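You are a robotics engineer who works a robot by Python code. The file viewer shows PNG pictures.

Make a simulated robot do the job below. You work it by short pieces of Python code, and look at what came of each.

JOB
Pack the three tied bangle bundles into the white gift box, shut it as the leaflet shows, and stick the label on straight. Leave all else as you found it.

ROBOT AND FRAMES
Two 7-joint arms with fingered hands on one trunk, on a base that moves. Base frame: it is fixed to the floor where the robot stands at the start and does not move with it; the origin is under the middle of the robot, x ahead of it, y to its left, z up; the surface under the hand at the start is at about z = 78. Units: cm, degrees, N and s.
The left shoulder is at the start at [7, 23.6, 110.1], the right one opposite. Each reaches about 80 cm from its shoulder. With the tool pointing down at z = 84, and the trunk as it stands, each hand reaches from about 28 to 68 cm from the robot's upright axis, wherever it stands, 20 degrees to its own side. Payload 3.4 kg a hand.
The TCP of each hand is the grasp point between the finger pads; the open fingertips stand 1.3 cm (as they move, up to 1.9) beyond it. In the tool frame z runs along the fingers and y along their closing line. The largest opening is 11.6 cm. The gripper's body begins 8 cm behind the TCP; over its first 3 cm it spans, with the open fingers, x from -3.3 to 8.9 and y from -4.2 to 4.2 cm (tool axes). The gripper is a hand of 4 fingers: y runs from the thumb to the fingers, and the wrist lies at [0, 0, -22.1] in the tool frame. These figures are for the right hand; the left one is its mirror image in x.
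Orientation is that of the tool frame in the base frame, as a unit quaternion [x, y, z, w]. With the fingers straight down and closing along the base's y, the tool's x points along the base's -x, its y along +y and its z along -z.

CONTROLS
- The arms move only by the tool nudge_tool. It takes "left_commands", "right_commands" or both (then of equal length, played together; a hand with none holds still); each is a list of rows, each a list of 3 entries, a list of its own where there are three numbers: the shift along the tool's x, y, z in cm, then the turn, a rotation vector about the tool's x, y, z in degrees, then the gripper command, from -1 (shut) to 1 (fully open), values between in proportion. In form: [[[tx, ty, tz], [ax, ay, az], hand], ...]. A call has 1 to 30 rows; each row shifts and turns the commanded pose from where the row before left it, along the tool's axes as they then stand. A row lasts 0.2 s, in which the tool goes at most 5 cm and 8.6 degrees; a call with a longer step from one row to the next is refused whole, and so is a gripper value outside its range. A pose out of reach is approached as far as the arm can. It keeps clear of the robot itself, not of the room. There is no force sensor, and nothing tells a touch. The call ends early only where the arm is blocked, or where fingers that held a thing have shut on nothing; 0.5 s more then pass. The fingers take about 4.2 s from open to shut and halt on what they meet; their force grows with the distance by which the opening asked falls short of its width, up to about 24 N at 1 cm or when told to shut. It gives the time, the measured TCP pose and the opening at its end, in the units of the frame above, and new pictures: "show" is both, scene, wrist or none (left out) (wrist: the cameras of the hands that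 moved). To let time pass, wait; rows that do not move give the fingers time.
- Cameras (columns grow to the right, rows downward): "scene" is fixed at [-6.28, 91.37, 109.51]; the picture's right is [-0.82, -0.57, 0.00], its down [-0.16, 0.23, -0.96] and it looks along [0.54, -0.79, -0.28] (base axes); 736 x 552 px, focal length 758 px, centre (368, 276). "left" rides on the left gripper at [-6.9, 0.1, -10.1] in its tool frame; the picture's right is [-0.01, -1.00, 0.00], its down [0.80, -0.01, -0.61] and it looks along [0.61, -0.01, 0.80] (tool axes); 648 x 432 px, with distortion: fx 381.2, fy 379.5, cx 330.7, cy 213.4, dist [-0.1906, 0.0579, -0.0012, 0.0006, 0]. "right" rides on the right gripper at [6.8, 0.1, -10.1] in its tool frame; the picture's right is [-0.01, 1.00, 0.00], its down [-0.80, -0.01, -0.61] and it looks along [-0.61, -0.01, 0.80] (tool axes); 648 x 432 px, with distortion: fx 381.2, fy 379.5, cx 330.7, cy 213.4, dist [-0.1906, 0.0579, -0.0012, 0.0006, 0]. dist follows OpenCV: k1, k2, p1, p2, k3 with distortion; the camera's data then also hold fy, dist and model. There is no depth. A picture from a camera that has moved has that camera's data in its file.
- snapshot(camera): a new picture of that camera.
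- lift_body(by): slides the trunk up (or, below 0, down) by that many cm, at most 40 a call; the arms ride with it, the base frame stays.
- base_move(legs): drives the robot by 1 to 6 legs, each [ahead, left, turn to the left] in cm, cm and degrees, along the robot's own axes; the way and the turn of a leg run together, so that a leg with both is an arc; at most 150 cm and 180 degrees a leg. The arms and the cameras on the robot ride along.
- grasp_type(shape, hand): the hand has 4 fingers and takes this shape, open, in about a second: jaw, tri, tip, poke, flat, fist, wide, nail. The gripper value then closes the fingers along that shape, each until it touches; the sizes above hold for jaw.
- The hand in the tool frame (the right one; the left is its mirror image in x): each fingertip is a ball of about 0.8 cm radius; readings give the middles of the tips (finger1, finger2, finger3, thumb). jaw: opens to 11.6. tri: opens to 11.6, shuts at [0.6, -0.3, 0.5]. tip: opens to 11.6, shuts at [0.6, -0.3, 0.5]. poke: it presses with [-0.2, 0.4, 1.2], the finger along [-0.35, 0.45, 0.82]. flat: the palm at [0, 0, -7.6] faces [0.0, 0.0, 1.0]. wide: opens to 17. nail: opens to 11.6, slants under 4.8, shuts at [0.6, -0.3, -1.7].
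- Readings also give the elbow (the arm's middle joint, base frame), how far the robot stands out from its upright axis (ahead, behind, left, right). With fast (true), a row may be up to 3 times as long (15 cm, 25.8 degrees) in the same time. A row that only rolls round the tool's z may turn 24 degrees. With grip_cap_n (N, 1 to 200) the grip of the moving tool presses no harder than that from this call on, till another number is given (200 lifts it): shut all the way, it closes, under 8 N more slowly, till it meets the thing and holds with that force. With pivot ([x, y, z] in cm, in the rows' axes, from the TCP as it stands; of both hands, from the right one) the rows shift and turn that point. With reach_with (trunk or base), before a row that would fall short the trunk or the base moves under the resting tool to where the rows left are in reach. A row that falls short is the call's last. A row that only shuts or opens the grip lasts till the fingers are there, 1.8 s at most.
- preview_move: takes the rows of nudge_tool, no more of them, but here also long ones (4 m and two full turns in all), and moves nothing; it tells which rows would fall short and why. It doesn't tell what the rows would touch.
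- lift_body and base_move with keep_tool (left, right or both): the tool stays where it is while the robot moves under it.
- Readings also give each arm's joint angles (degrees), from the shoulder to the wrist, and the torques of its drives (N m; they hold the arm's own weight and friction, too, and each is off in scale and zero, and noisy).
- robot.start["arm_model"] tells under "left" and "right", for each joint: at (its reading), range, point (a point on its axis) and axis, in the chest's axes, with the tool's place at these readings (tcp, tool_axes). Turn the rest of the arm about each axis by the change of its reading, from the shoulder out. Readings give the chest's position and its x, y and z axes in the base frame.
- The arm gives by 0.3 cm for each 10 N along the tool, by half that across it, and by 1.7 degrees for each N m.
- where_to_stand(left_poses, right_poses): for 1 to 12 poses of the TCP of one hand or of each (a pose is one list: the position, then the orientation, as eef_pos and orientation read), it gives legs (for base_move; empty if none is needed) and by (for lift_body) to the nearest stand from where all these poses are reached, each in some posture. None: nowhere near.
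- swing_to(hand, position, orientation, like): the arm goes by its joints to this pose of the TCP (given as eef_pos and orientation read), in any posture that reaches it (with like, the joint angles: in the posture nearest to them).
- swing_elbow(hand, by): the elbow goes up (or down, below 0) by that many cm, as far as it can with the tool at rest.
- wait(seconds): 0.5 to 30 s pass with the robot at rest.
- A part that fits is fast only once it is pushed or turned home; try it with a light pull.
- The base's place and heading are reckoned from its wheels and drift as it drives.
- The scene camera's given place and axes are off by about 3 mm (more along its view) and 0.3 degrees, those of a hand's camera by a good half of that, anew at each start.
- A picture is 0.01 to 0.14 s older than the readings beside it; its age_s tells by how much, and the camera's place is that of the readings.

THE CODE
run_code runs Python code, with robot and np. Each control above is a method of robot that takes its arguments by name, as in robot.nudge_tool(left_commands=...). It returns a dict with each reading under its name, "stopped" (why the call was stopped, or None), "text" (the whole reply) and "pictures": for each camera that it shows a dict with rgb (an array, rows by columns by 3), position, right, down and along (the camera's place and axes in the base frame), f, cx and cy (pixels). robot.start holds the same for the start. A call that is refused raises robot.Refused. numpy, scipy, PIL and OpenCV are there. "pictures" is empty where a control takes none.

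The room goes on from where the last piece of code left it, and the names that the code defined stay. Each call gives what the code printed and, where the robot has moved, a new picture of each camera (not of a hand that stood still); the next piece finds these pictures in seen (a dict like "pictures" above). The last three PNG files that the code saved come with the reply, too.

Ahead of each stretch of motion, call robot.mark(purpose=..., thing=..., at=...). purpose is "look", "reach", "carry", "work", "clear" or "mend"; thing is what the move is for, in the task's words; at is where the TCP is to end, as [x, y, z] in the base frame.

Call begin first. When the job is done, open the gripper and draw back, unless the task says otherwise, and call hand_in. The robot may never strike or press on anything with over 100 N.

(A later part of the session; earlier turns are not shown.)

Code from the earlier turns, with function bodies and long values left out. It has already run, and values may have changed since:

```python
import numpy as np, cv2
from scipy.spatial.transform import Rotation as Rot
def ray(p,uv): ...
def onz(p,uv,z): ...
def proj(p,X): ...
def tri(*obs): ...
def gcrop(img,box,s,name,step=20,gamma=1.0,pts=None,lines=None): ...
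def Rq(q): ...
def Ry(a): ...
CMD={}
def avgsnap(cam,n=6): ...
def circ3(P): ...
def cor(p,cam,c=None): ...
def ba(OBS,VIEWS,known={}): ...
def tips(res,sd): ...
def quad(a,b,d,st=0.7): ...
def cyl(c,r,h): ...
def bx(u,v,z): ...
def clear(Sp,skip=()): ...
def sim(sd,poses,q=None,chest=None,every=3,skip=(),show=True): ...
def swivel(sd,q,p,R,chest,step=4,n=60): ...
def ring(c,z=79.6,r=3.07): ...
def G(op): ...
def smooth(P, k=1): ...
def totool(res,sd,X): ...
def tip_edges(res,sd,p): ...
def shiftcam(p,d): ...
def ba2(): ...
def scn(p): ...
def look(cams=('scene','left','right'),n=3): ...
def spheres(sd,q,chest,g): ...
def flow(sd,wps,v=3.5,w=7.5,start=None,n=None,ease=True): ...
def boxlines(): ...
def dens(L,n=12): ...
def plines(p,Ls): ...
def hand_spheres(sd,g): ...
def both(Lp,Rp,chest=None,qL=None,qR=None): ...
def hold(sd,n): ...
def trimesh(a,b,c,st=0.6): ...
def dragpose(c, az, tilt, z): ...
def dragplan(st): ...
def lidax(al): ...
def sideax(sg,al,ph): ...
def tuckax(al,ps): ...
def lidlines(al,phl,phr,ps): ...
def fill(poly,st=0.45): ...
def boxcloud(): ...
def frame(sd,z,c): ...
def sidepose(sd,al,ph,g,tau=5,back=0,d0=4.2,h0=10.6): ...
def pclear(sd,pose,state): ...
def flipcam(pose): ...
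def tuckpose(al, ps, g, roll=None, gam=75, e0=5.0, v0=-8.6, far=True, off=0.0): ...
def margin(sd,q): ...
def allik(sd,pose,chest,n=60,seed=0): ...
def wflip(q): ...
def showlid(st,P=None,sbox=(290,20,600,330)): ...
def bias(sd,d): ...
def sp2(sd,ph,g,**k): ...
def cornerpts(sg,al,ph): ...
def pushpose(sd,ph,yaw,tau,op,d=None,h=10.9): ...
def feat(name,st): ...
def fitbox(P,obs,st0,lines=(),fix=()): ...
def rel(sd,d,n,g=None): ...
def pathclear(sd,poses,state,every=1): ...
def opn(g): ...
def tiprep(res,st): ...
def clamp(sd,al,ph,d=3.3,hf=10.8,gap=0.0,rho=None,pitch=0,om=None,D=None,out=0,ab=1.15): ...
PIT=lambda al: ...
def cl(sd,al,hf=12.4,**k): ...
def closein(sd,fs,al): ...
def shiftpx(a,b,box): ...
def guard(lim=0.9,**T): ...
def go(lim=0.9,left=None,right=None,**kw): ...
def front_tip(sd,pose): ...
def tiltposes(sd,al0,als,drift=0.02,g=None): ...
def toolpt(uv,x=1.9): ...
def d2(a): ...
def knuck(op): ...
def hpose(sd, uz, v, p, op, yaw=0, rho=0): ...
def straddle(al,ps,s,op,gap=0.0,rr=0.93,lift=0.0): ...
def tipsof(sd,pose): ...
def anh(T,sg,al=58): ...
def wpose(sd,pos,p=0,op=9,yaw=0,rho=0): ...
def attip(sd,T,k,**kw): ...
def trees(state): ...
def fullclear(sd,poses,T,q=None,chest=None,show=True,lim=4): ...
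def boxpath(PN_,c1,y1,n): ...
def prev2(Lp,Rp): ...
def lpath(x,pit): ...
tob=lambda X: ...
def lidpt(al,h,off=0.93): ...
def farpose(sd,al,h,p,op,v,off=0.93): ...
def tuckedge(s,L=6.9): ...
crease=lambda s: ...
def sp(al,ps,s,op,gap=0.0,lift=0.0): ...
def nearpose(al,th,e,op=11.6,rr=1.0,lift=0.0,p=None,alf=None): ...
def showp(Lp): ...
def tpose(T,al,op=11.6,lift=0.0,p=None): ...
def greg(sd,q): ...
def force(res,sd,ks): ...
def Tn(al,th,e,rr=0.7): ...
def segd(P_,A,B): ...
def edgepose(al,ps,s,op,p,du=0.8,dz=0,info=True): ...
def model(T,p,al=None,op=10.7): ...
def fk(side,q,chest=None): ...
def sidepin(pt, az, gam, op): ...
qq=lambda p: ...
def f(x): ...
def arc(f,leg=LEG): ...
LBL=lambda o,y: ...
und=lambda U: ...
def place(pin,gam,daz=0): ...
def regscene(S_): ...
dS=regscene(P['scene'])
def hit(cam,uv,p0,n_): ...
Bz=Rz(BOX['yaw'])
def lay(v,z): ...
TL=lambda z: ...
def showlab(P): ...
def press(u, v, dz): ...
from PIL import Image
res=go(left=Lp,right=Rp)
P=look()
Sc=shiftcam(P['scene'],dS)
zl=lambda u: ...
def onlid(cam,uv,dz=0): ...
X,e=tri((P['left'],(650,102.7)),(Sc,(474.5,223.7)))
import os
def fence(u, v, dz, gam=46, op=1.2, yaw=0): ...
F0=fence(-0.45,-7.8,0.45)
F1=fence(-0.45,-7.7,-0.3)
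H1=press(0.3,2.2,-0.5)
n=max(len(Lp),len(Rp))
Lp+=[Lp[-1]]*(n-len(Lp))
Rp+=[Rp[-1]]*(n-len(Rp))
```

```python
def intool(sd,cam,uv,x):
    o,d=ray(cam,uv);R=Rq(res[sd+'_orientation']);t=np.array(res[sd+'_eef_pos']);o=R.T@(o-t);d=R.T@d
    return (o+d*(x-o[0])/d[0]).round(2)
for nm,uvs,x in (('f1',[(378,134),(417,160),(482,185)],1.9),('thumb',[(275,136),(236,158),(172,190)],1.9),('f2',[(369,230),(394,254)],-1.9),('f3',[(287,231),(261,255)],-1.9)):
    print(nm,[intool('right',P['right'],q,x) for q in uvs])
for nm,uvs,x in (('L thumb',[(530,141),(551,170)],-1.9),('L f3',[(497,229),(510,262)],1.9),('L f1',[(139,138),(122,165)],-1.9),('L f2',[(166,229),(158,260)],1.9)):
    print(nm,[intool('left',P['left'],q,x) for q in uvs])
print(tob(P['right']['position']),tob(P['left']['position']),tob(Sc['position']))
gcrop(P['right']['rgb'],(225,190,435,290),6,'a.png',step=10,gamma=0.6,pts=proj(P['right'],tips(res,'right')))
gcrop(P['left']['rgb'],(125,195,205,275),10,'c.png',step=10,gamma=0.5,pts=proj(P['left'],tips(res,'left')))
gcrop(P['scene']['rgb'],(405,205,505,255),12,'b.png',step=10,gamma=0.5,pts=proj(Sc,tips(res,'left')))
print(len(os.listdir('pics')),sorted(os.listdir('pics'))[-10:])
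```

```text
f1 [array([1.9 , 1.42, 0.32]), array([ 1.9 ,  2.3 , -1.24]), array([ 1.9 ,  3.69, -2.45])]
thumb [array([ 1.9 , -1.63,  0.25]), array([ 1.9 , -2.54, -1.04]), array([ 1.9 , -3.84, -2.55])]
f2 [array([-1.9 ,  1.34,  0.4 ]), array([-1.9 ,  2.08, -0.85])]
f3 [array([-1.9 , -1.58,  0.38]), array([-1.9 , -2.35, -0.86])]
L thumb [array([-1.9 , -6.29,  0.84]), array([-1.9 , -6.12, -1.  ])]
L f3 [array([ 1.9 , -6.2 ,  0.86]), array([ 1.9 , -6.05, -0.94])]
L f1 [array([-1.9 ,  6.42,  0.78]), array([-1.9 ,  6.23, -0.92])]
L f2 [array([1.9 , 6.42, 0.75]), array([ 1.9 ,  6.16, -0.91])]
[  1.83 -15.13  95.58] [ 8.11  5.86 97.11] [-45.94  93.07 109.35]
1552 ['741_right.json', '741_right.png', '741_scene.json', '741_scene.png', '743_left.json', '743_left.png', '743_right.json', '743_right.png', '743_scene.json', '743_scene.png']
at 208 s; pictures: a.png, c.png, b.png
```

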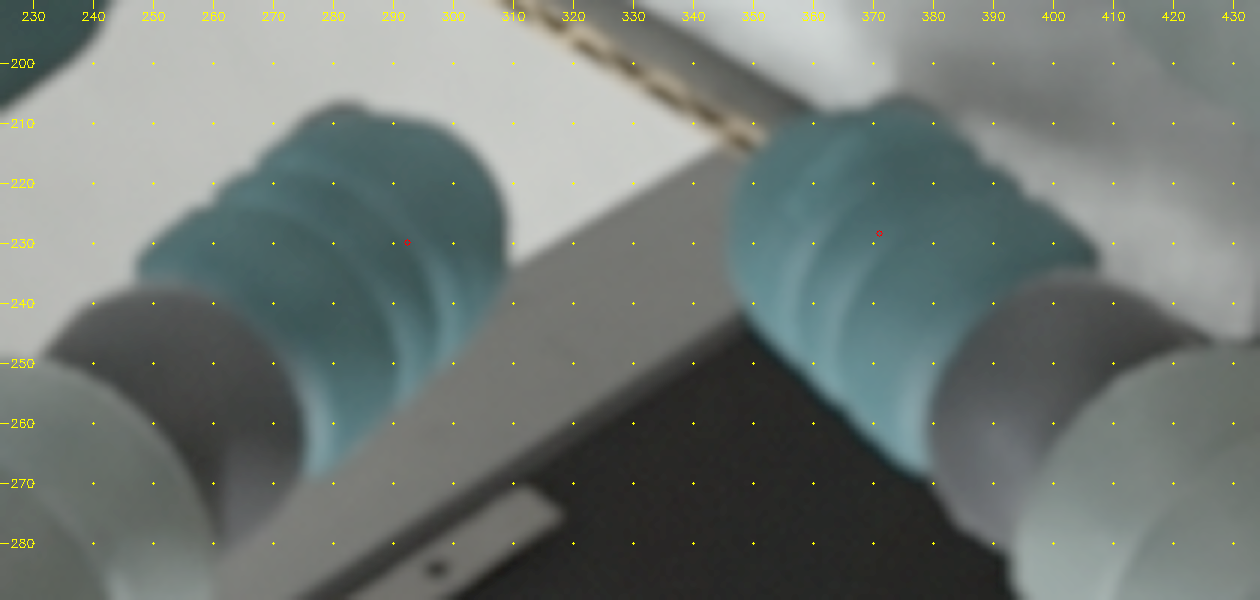

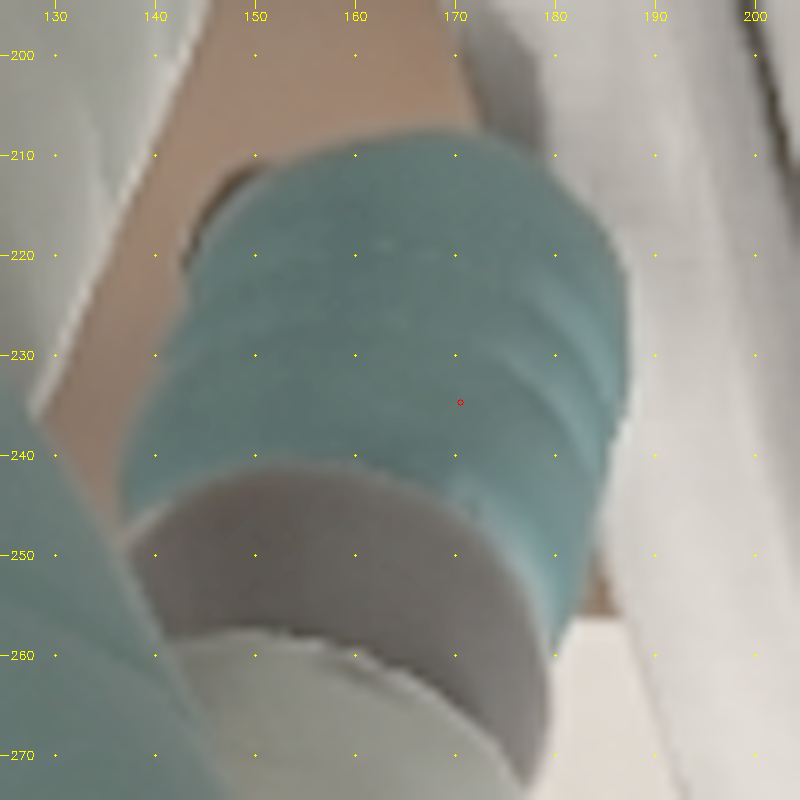

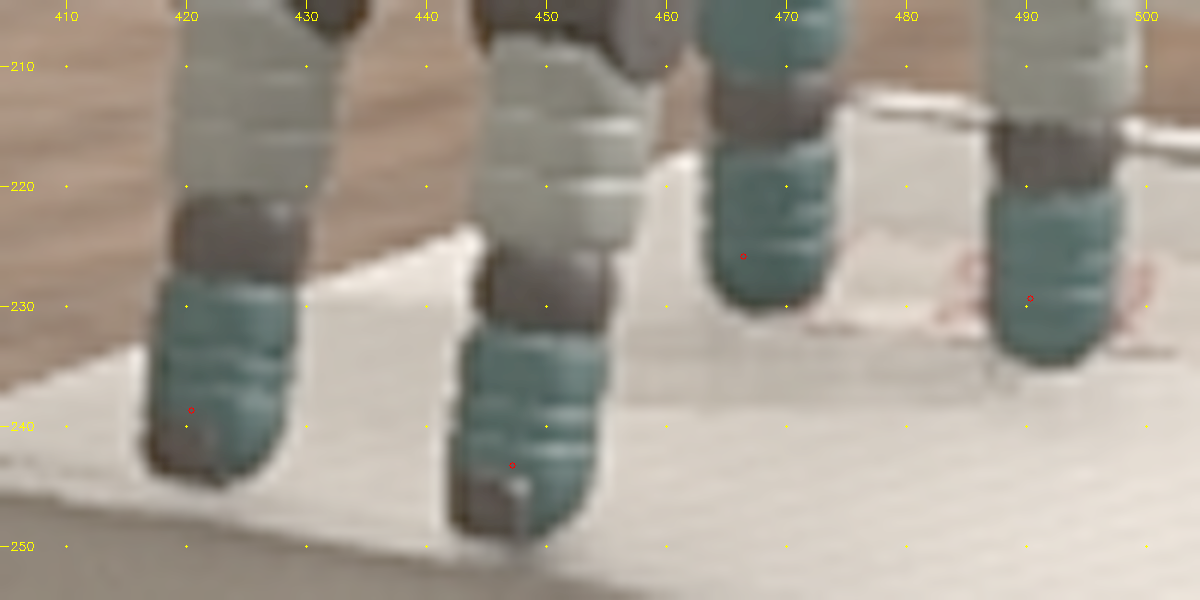

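```python
FE=lambda u,v,dz,yaw=0:fence(u,v,dz,gam=81,op=3.0,yaw=yaw)
F1=FE(0.05,-7.6,-0.2)
print(tob(tipsof('right',F1)).round(2))
H1=press(0.0,6.0,-0.5)
Rp=flow('right',[fence(-2.2,-8.5,1.0,gam=63,op=2.2),FE(0.05,-7.7,0.55),F1],v=1.0,w=6)
Lp=flow('left',[press(1.2,0.15,0.45),press(0.6,3,0.9),press(0.0,5.9,0.45),H1],n=len(Rp)-1);Lp+=[Lp[-1]]
print(len(Lp),len(Rp))
print(prev2(Lp,Rp));print(both(Lp,Rp));print(both([H1],[FE(-0.3,-4.2,-0.2)]))
print(np.array([tob(tipsof('right',q))[:,2].min() for q in Rp]).round(2))
print(np.array([tob(tipsof('left',q))[2] for q in Lp]).round(2))
print(prev2([H1],[FE(-0.3,-4.2,-0.2)]))
```

```text
[[ 1.95 -7.6  86.21]
 [-1.85 -7.6  86.13]
 [-1.86 -3.06 86.85]
 [ 1.93 -3.06 86.93]]
9 9
every row is in reach
True
hand-hand [5.8 5.5 6.1 6.5 6.9 6.8 6.1 5.8 5.7]
None
hand-hand [2.4]
None
[86.81 87.   87.17 87.27 87.3  87.19 86.98 86.55 86.13]
[[ 3.1   0.02 86.57]
 [ 3.06  0.44 87.03]
 [ 2.79  1.68 87.25]
 [ 2.49  3.04 87.32]
 [ 2.19  4.47 87.24]
 [ 1.93  5.69 87.  ]
 [ 1.9   5.97 86.5 ]
 [ 1.9   6.   85.91]
 [ 1.9   6.   85.91]]
every row is in reach
True
at 208 s; pictures: scene
```

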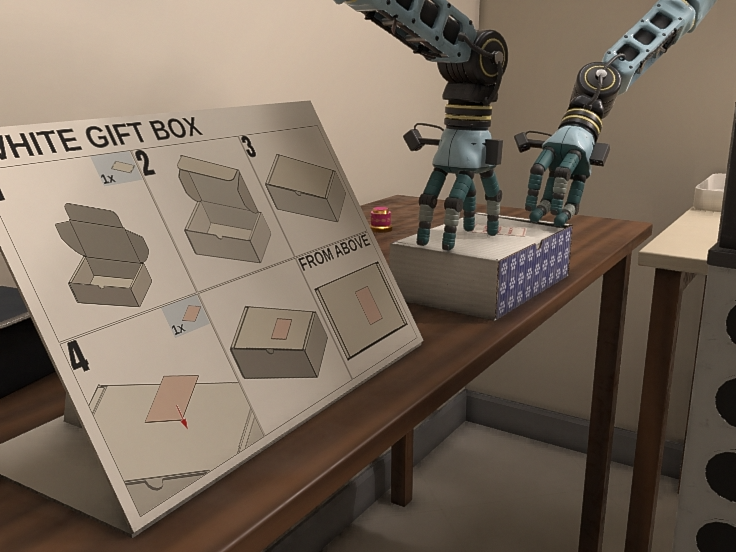

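```python
H1=press(0.0,6.5,-0.5)
Rp=flow('right',[fence(-2.2,-8.5,1.0,gam=63,op=2.2),FE(0.05,-7.65,0.5)],v=1.0,w=6)+[FE(0.05,-7.6,0.1),F1]
Lp=flow('left',[press(1.2,0.0,0.45),press(0.6,3.2,0.9),press(0.0,6.4,0.45),H1],n=len(Rp)-1);Lp+=[Lp[-1]]
robot.mark(purpose='mend',thing='label',at=[float(x) for x in F1[0]])
res=go(left=Lp,right=Rp)
print(tob(tips(res,'left')).round(2));print(tob(tips(res,'right')).round(2));print(force(res,'left',[2,3]),force(res,'right',[0,1]))
P=look();Sc=shiftcam(P['scene'],dS)
LAB0=[[bx(u,v,zl(u)) for u,v in ((-4.5,-2.33),(-2.76,-7.03),(4.4,-4.45),(2.7,0.25),(-4.5,-2.33))]]
gcrop(P['right']['rgb'],(130,50,470,320),4,'a.png',step=20,lines=plines(P['right'],TL(85.5)+LAB0))
gcrop(P['scene']['rgb'],(455,200,545,250),13,'b.png',step=10)
```

```text
guard left 4.8 ik 0.0
guard right 23.2 ik 0.0
t 210.2 stopped None chest [12.93, 0.48, 137.36] base [12.57, 0.5, -1.2]
left [38.11, 9.83, 86.84] err [ 0.03 -0.04  0.1 ] [-0.74 -0.13  0.13] open 10.6 q [66.6, 26.7, -126.4, 113.6, -134.1, 63.6, 16.2] elbow [43.14, 33.85, 125.68]
right [37.8, -7.95, 87.23] err [0.05 0.19 0.21] [ 0.07 -0.33  0.17] open 3.07 q [12.9, 39.8, -69.8, 116.5, -152.9, 74.1, -20.8] elbow [25.07, -38.8, 115.31]
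[[ 1.89 18.82 86.62]
 [-2.01 18.78 86.54]
 [-1.85  6.52 86.14]
 [ 1.91  6.39 86.18]]
[[ 2.04 -7.38 86.49]
 [-1.78 -7.41 86.45]
 [-1.78 -2.93 87.17]
 [ 1.99 -2.9  87.09]]
(array([ 0. , -2.4, -6.4]), array([-0.3, -0.6,  0.4, -0.2,  0.1,  0.1, -0.1])) (array([ 1.6,  1.9, -8.7]), array([-0.8,  1.4, -0.2,  0.5, -0.1, -0.2,  0.1]))
at 210 s; pictures: scene, right, left, a.png, b.png
```

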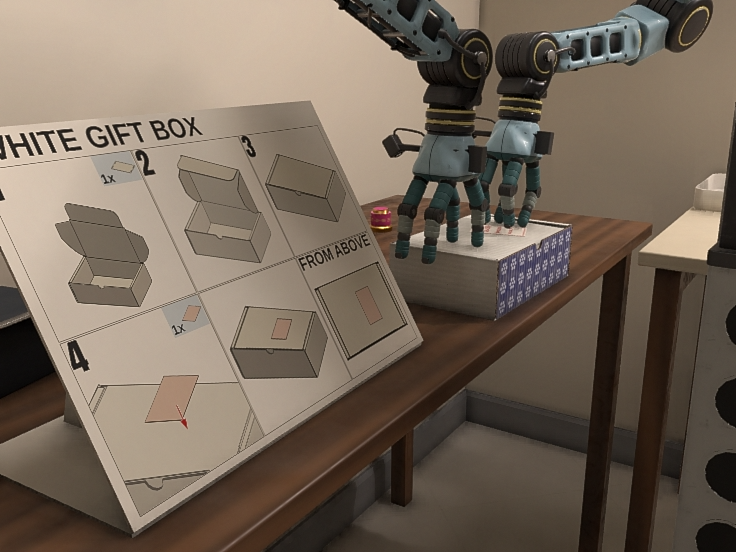

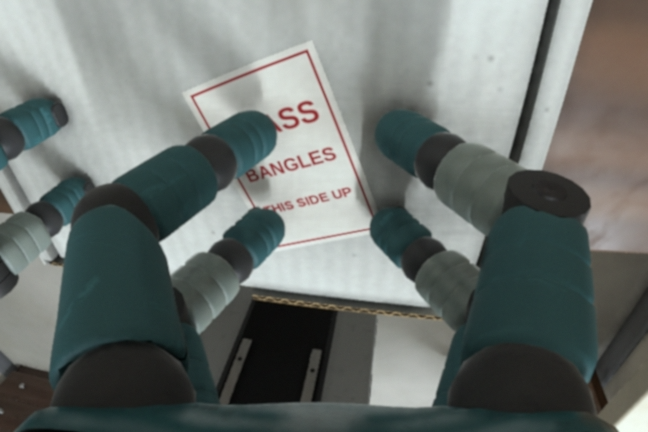

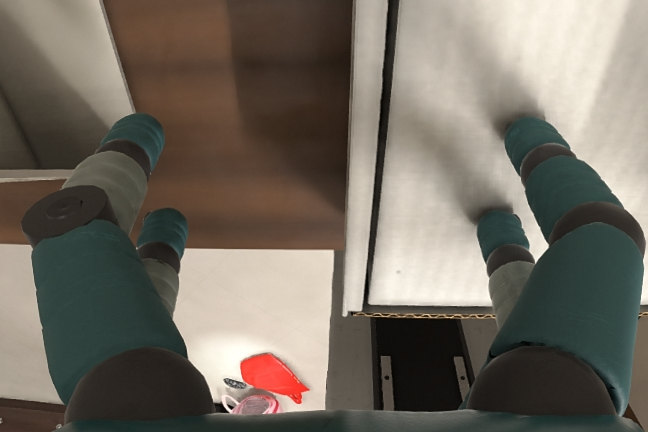

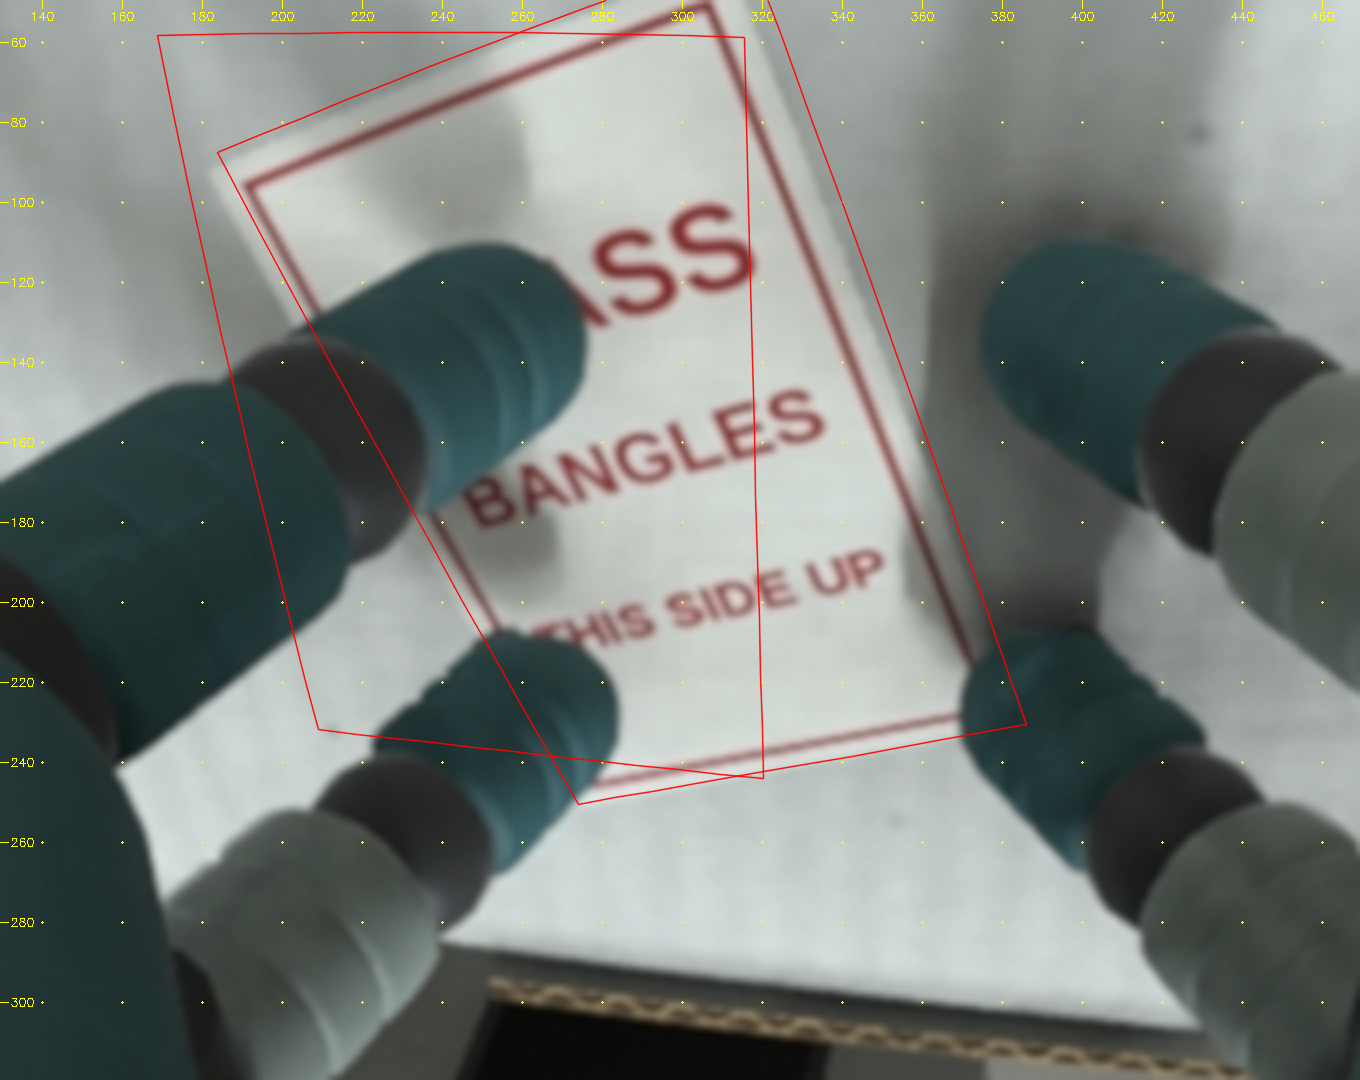

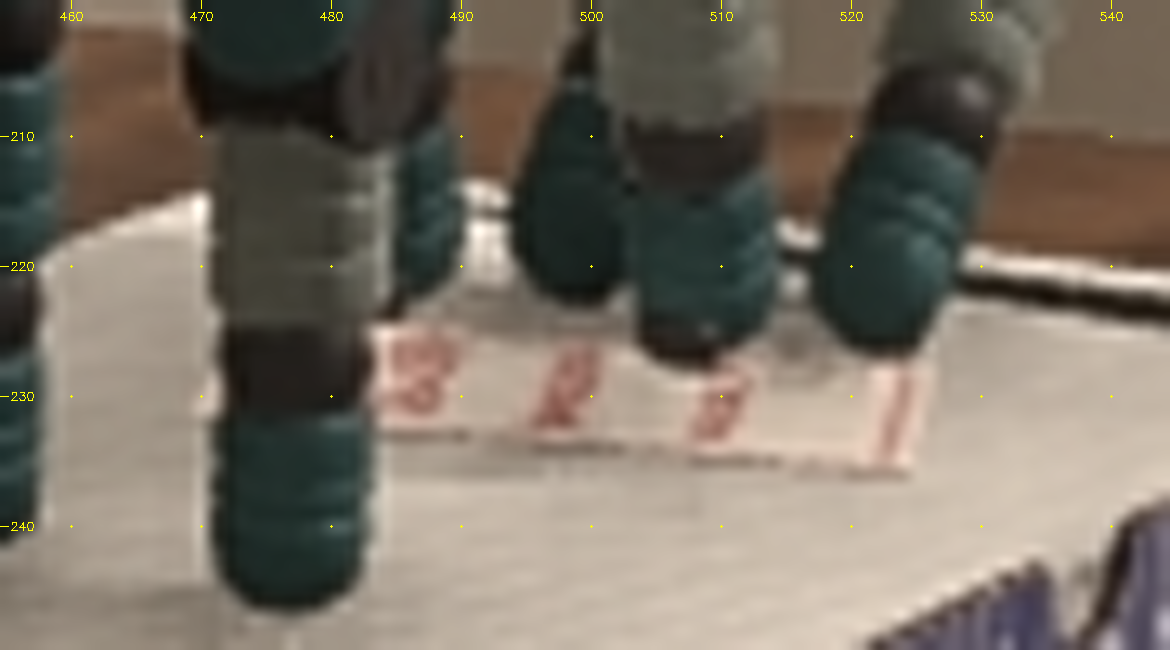

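```python
P_before=P
F2=FE(-0.1,-6.1,-0.25)
Rp=flow('right',[F2],v=0.35)
robot.mark(purpose='mend',thing='label',at=[float(x) for x in F2[0]])
res=go(right=Rp)
print(tob(tips(res,'left')).round(2));print(tob(tips(res,'right')).round(2));print(force(res,'left',[2,3]),force(res,'right',[0,1]))
P=look();Sc=shiftcam(P['scene'],dS)
gcrop(P['right']['rgb'],(150,30,490,320),4,'a.png',step=20,lines=plines(P['right'],TL(85.5)+LAB0))
gcrop(P['scene']['rgb'],(455,200,545,250),13,'b.png',step=10)
```

```text
guard right 23.0 ik 0.0
t 212.0 stopped None chest [12.95, 0.21, 137.31] base [12.58, 0.49, -1.2]
left [38.22, 9.93, 86.83] err [0.14 0.06 0.09] [-0.97  0.1   0.02] open 10.59 q [66.6, 26.9, -126.5, 113.7, -134.1, 63.4, 16.0] elbow [42.87, 33.75, 125.54]
right [37.74, -6.69, 87.34] err [ 0.1  -0.05  0.37] [-0.85 -0.    0.53] open 3.21 q [13.7, 36.7, -70.6, 115.3, -153.7, 76.8, -20.0] elbow [25.42, -37.25, 114.59]
[[ 2.01 18.92 86.57]
 [-1.89 18.89 86.52]
 [-1.87  6.62 86.03]
 [ 1.96  6.57 86.18]]
[[ 1.87 -6.12 86.5 ]
 [-1.91 -6.91 86.36]
 [-1.88 -1.68 87.25]
 [ 1.89 -1.63 87.16]]
(array([ 0.9, -3.5, -7.2]), array([-0.6,  0.7,  0.2,  0.1, -0.1, -0. , -0.1])) (array([  0.7,  10.6, -17.8]), array([-0.3,  0.2, -0.6,  0.4, -0.2, -0. , -0.1]))
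at 212 s; pictures: scene, right, a.png, b.png
```

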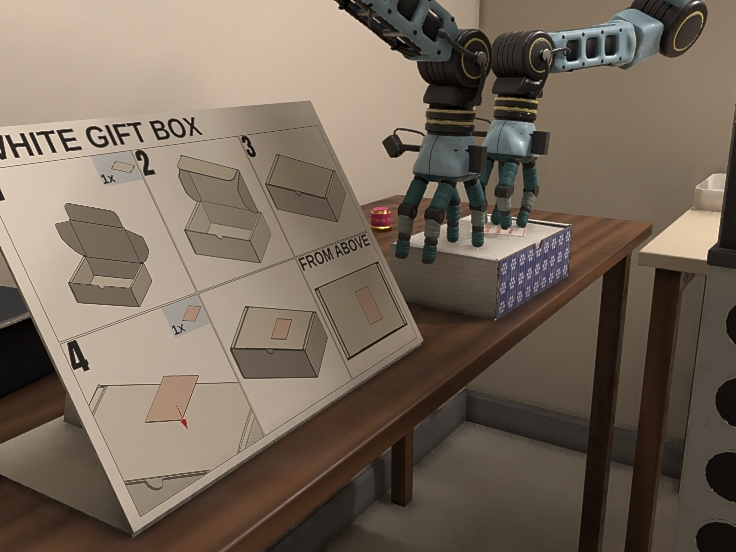

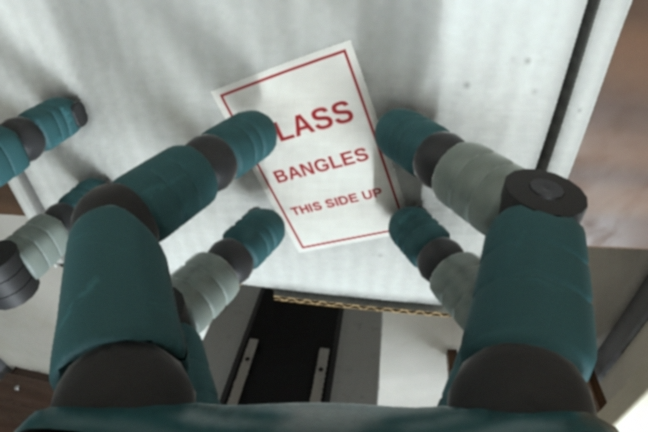

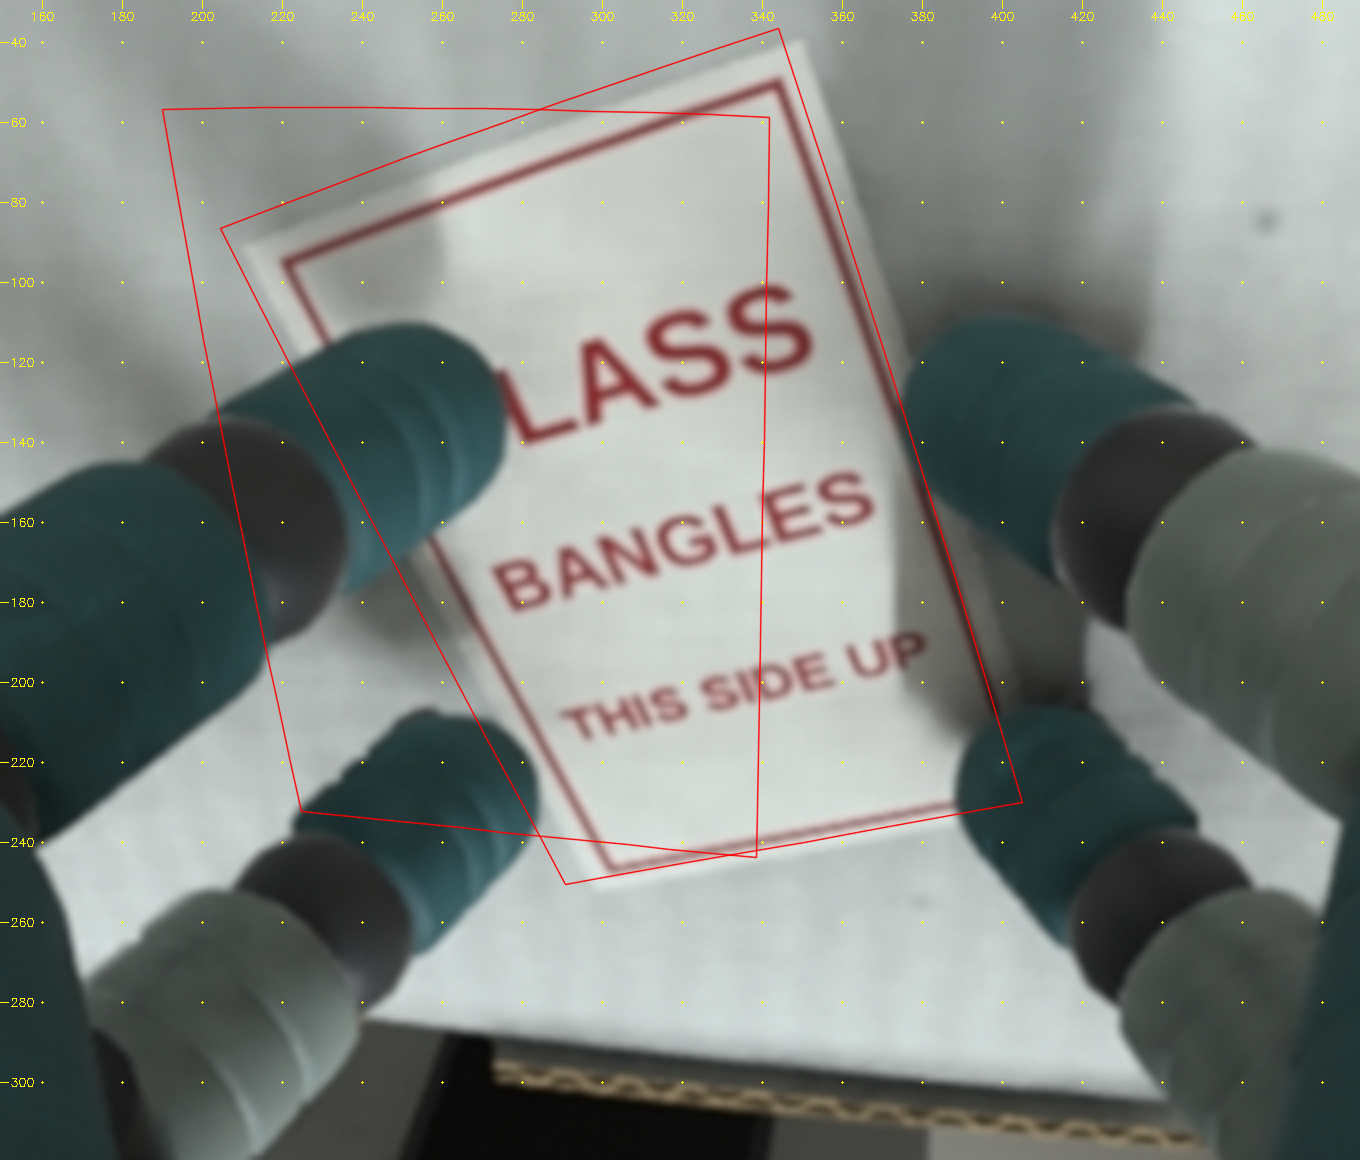

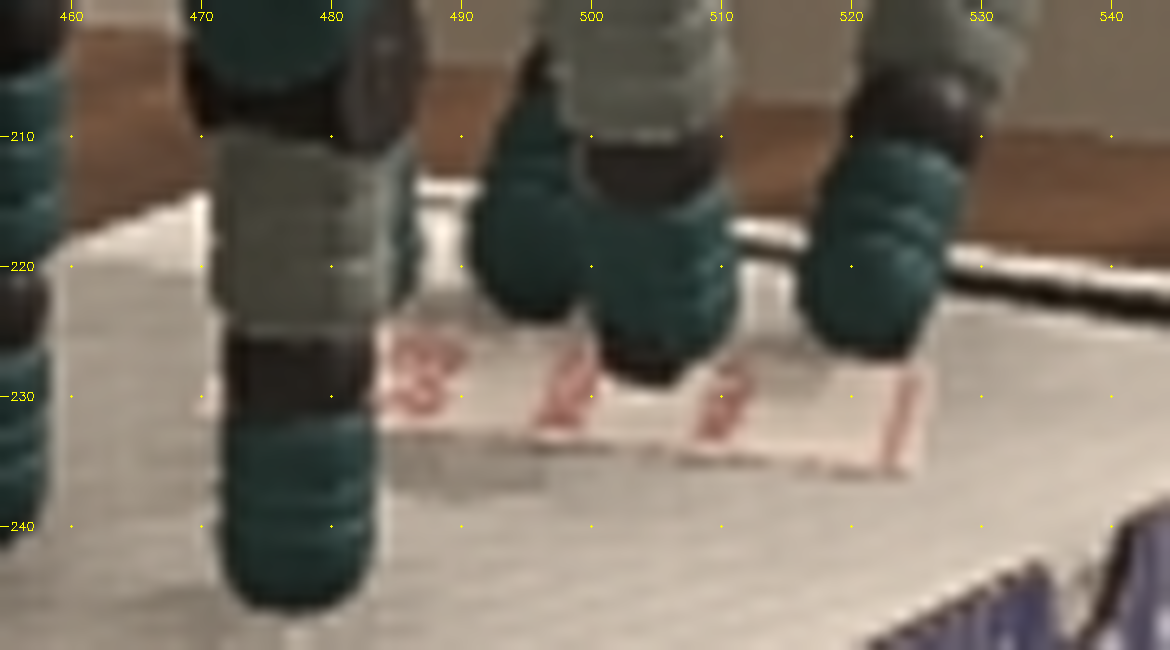

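```python
H2=press(0.0,6.5,-0.75)
robot.mark(purpose='mend',thing='label',at=[float(x) for x in F2[0]])
res=go(left=[H2]*4,right=hold('right',4),grip_cap_n=24)
def st(res):
    print('L',tob(tips(res,'left'))[2:].round(2).tolist());print('R',tob(tips(res,'right')).round(2).tolist());print(np.round(res['right_fingertips'],2).tolist());print(force(res,'left',[2,3]),force(res,'right',[0,1]))
st(res)
P=look();Sc=shiftcam(P['scene'],dS)
gcrop(P['right']['rgb'],(150,30,490,320),4,'a.png',step=20,lines=plines(P['right'],TL(85.5)+LAB0))
gcrop(P['scene']['rgb'],(455,200,545,250),13,'b.png',step=10)
```

```text
guard left 4.8 ik 0.0
guard right 23.0 ik 0.0
t 213.5 stopped None chest [12.78, 0.38, 137.33] base [12.57, 0.5, -1.2]
left [38.21, 9.89, 86.79] err [0.13 0.02 0.3 ] [-1.31 -0.24  0.01] open 10.72 q [66.5, 27.3, -126.6, 113.9, -135.0, 63.0, 16.3] elbow [42.64, 34.19, 125.73]
right [37.71, -6.95, 87.33] err [ 0.07 -0.31  0.36] [-1.31  0.1   0.76] open 3.08 q [13.8, 36.7, -70.6, 115.3, -153.6, 77.2, -20.3] elbow [25.41, -37.74, 114.69]
L [[-1.76, 6.45, 86.08], [1.94, 6.59, 86.07]]
R [[1.85, -6.38, 86.5], [-1.87, -6.78, 86.38], [-1.92, -1.95, 87.23], [1.85, -1.89, 87.12]]
[[1.84, 2.29, 0.56], [-1.89, 2.64, 0.57], [-1.85, -2.26, 0.37], [1.92, -2.25, 0.55]]
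(array([  1.1,  -5.2, -10.7]), array([-0.7, -0.6,  0.3, -0. , -0. ,  0.1, -0. ])) (array([  2.3,  18.4, -22.5]), array([-0. , -1.2, -0.8,  0.1, -0.3,  0.1, -0.2]))
at 213 s; pictures: scene, a.png, b.png
```

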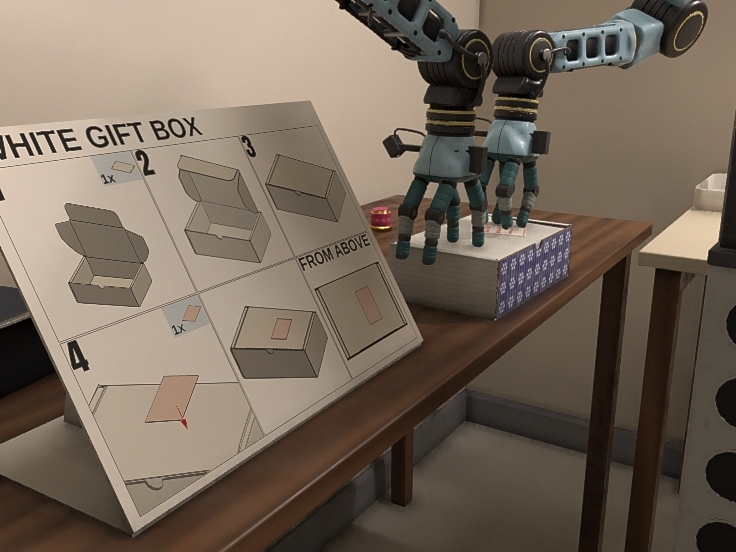

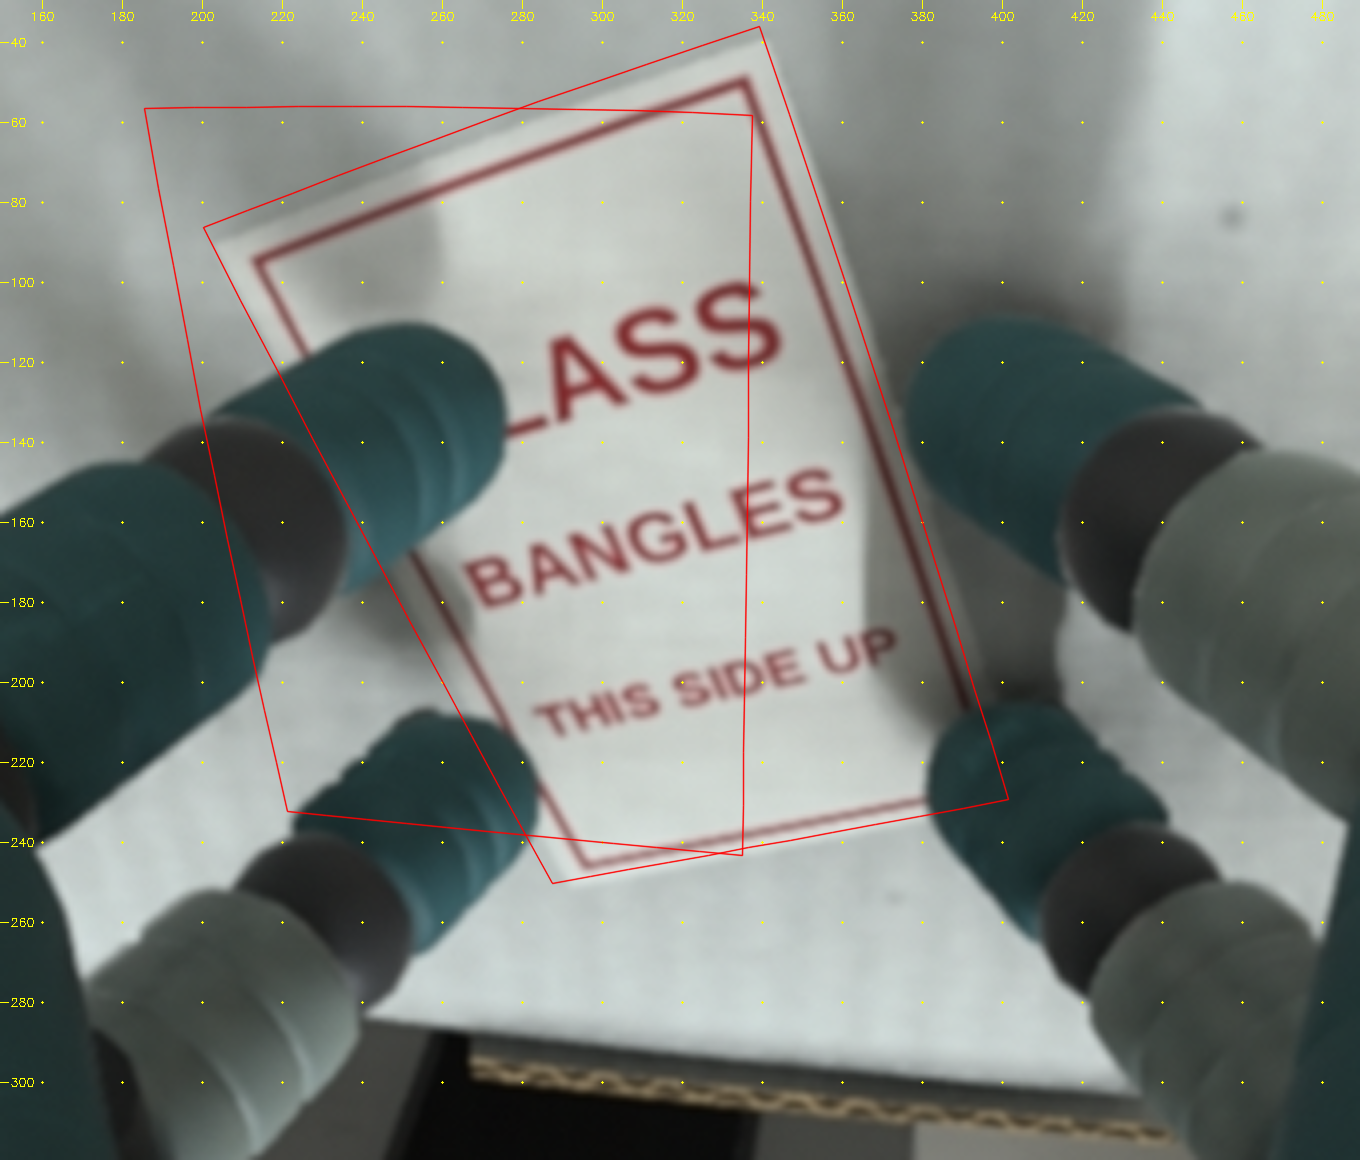

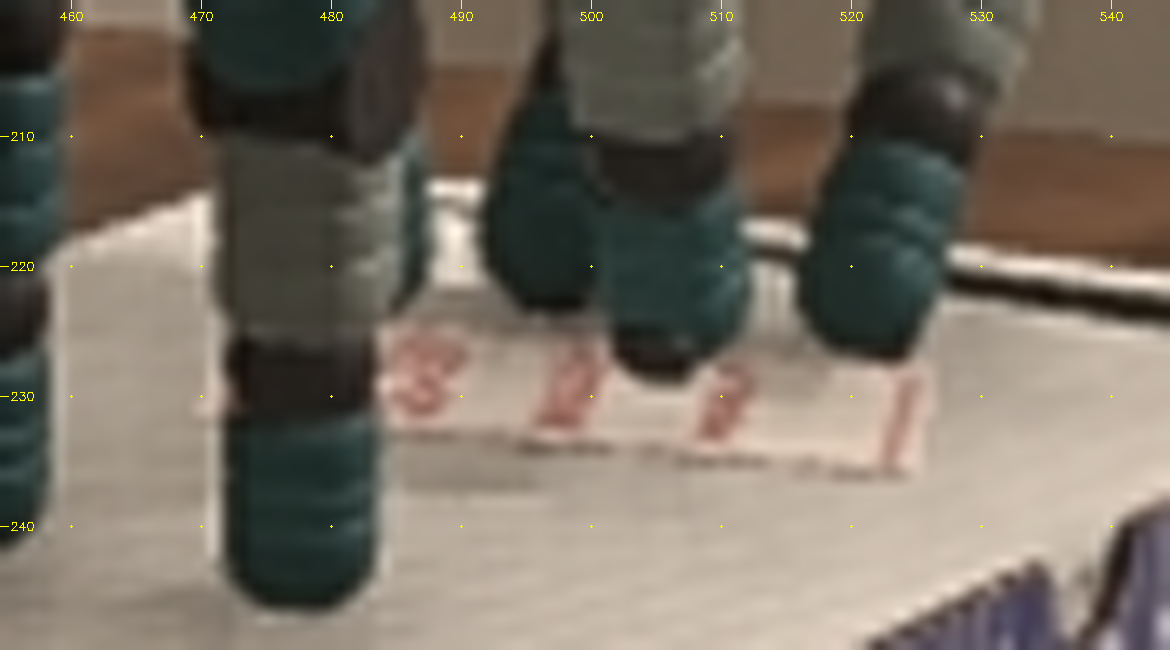

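```python
robot.mark(purpose='mend',thing='label',at=[float(x) for x in FE(-0.1,-6.1,0.5)[0]])
log=[]
for dzs in ((-0.13,0.0),(0.1,0.2),(0.28,0.35),(0.43,0.5)):
    res=go(right=[FE(-0.1,-6.1,d) for d in dzs],quiet=True)
    T=tob(tips(res,'right'));ft=np.array(res['right_fingertips'])
    print(dzs[-1],T[:2].round(2).tolist(),'defl',round(ft[1,1]-ft[0,1],2),force(res,'right',[1])[0])
    P=look(('scene','right'));log.append(P)
    if ft[1,1]-ft[0,1]<0.15: break
Sc=shiftcam(P['scene'],dS)
gcrop(P['right']['rgb'],(150,30,490,320),4,'a.png',step=20,lines=plines(P['right'],LAB0))
gcrop(P['scene']['rgb'],(455,200,545,250),13,'b.png',step=10)
```

```text
guard right 23.0 ik 0.0
0.0 [[1.74, -5.77, 86.54], [-2.03, -5.68, 86.5]] defl -0.1 [-0.1  0.4 -4.1]
at 215 s; pictures: scene, right, a.png, b.png
```

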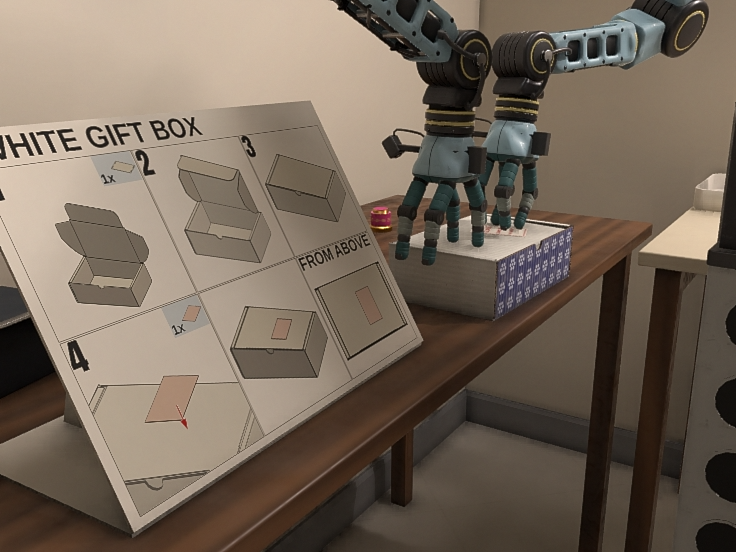

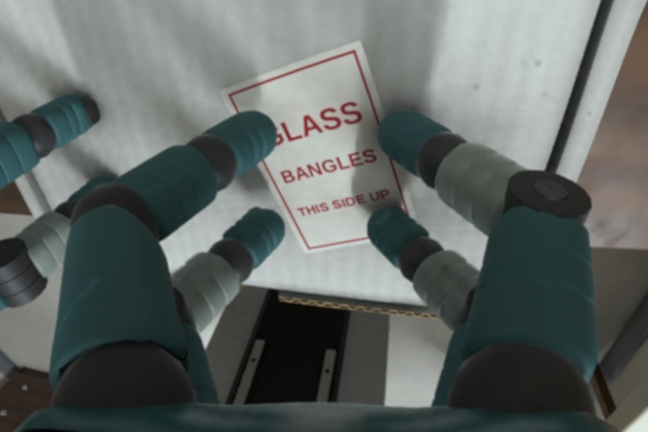

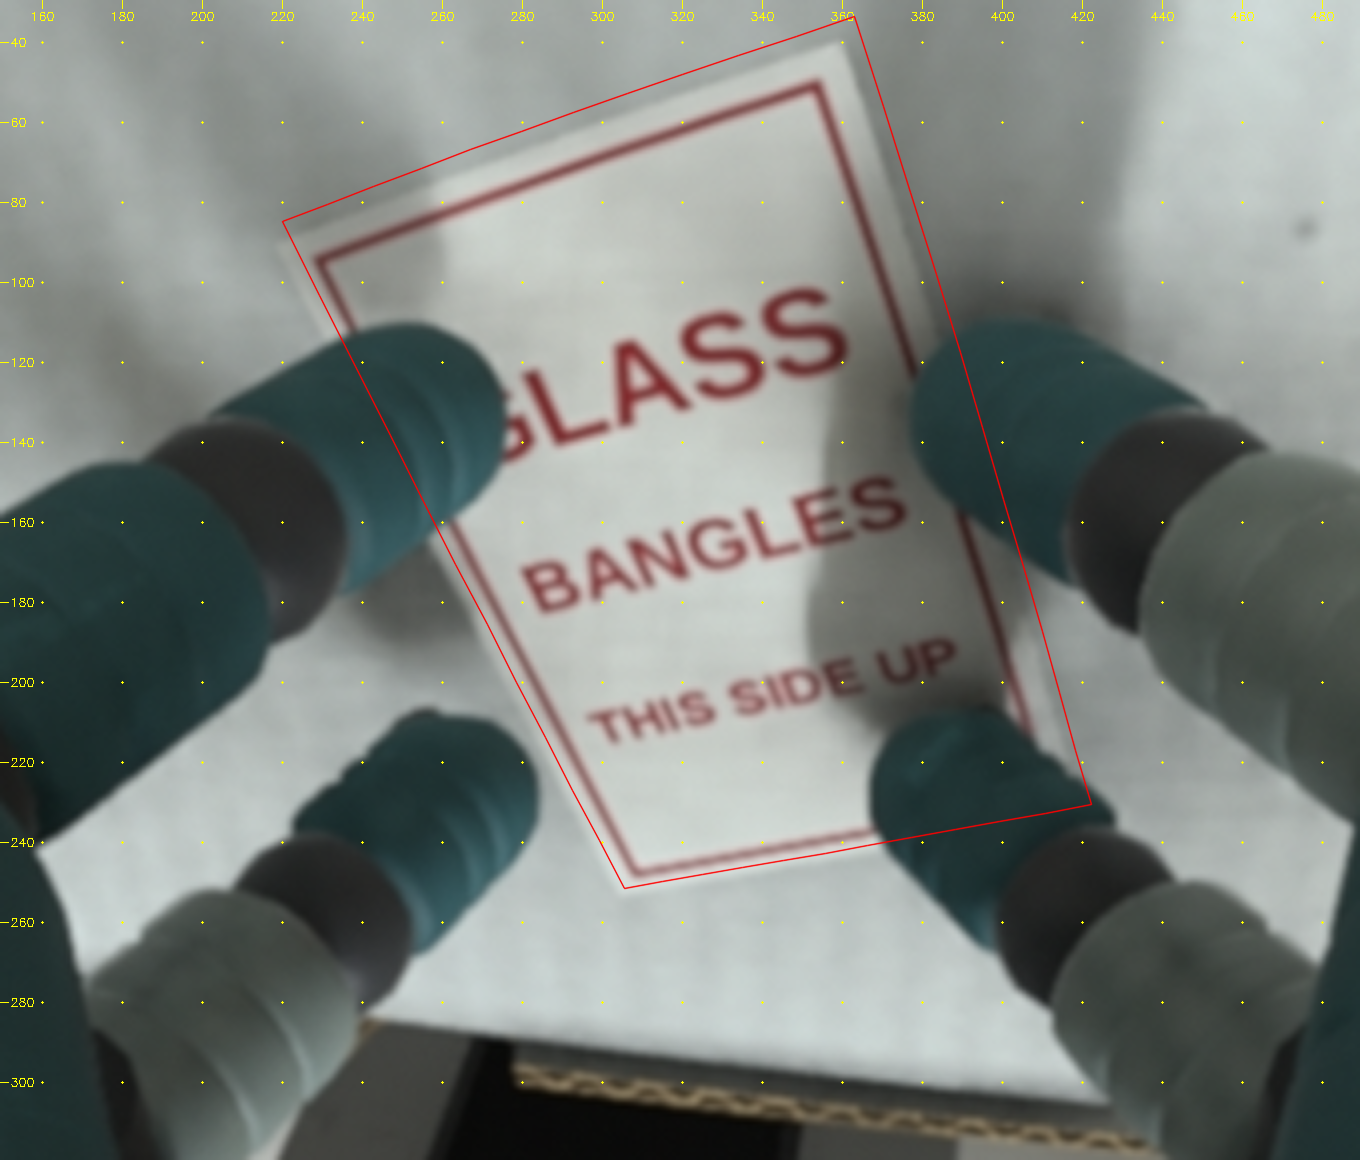

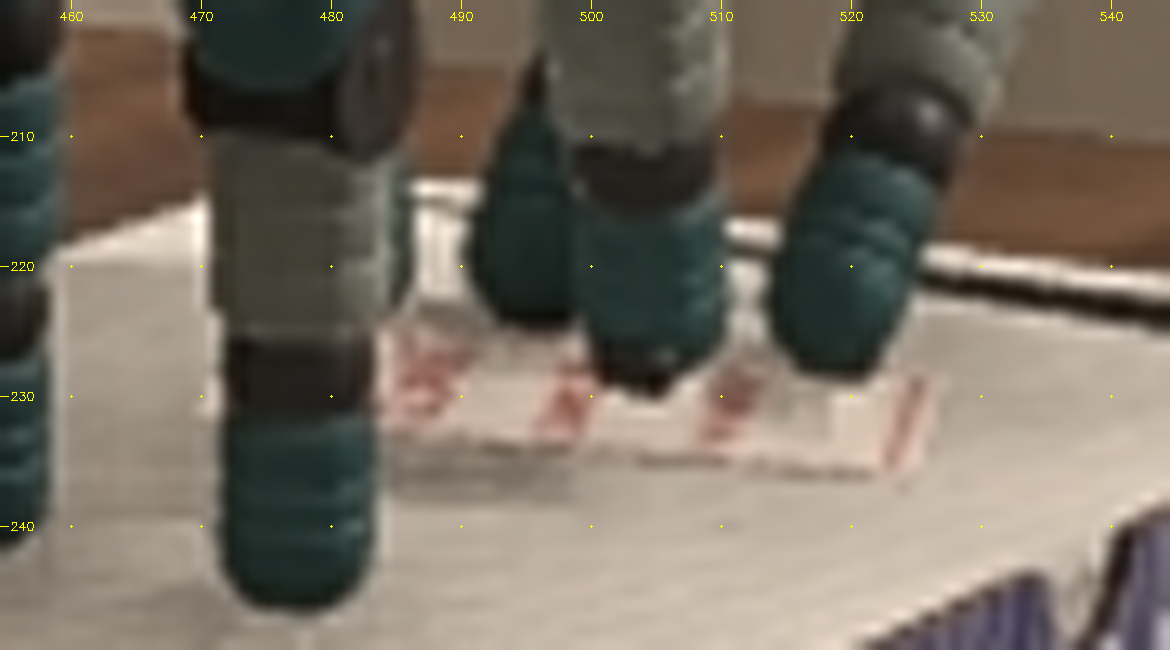

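```python
def ortho(cam,ur=(-9,7),vr=(-13,4),s=50,dz=0):
    us=np.arange(ur[1],ur[0],-1/s);vs=np.arange(vr[1],vr[0],-1/s);U,V=np.meshgrid(us,vs,indexing='ij')
    X=bx(0,0,0)+np.stack([U,V,zl(U)+dz],-1).reshape(-1,3)@Bz.T
    uv=proj(cam,X).reshape(U.shape+(2,)).astype(np.float32)
    return cv2.remap(cam['rgb'],uv[...,0],uv[...,1],cv2.INTER_CUBIC),us,vs
A,us,vs=ortho(P_before['right']);B_,_,_=ortho(P['right'])
Image.fromarray(np.hstack([A,B_])).save('a.png')
from scipy.optimize import minimize
from scipy.ndimage import map_coordinates,gaussian_filter
def fitlab(cam,x0=(0,-3.4,20),dz=0,size=(3.45,2.2)):
    O,us,vs=ortho(cam,dz=dz);O=O.astype(float);red=np.clip((O[...,0]-(O[...,1]+O[...,2])/2)/(O.mean(2)+20),0,None)
    t=np.linspace(-1,1,60);o=np.ones(60);q=np.vstack([np.c_[t,o],np.c_[t,-o],np.c_[o,t],np.c_[-o,t]])
    x=np.r_[x0,size]
    for sg in (12,4,2):
        r=gaussian_filter(red,sg)
        def c(x):
            a=np.radians(x[2]);p=(q*x[3:5])@np.array([[np.cos(a),np.sin(a)],[-np.sin(a),np.cos(a)]])+x[:2]
            return -map_coordinates(r,[(us[0]-p[:,0])*50,(vs[0]-p[:,1])*50],order=1).mean()
        x=minimize(c,x,method='Nelder-Mead',options=dict(initial_simplex=np.vstack([x,x+np.diag([.1,.1,1,.05,.05])]),xatol=1e-3,fatol=1e-7)).x
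    return x.round(2)
print(fitlab(P_before['right']),fitlab(P['right']))
Image.fromarray(look(('left',))['left']['rgb']).save('c.png')
```

```text
[-0.11 -3.31 20.94  3.53  2.22] [-0.19 -3.32 20.21  3.53  2.21]
at 215 s; pictures: a.png, c.png
```

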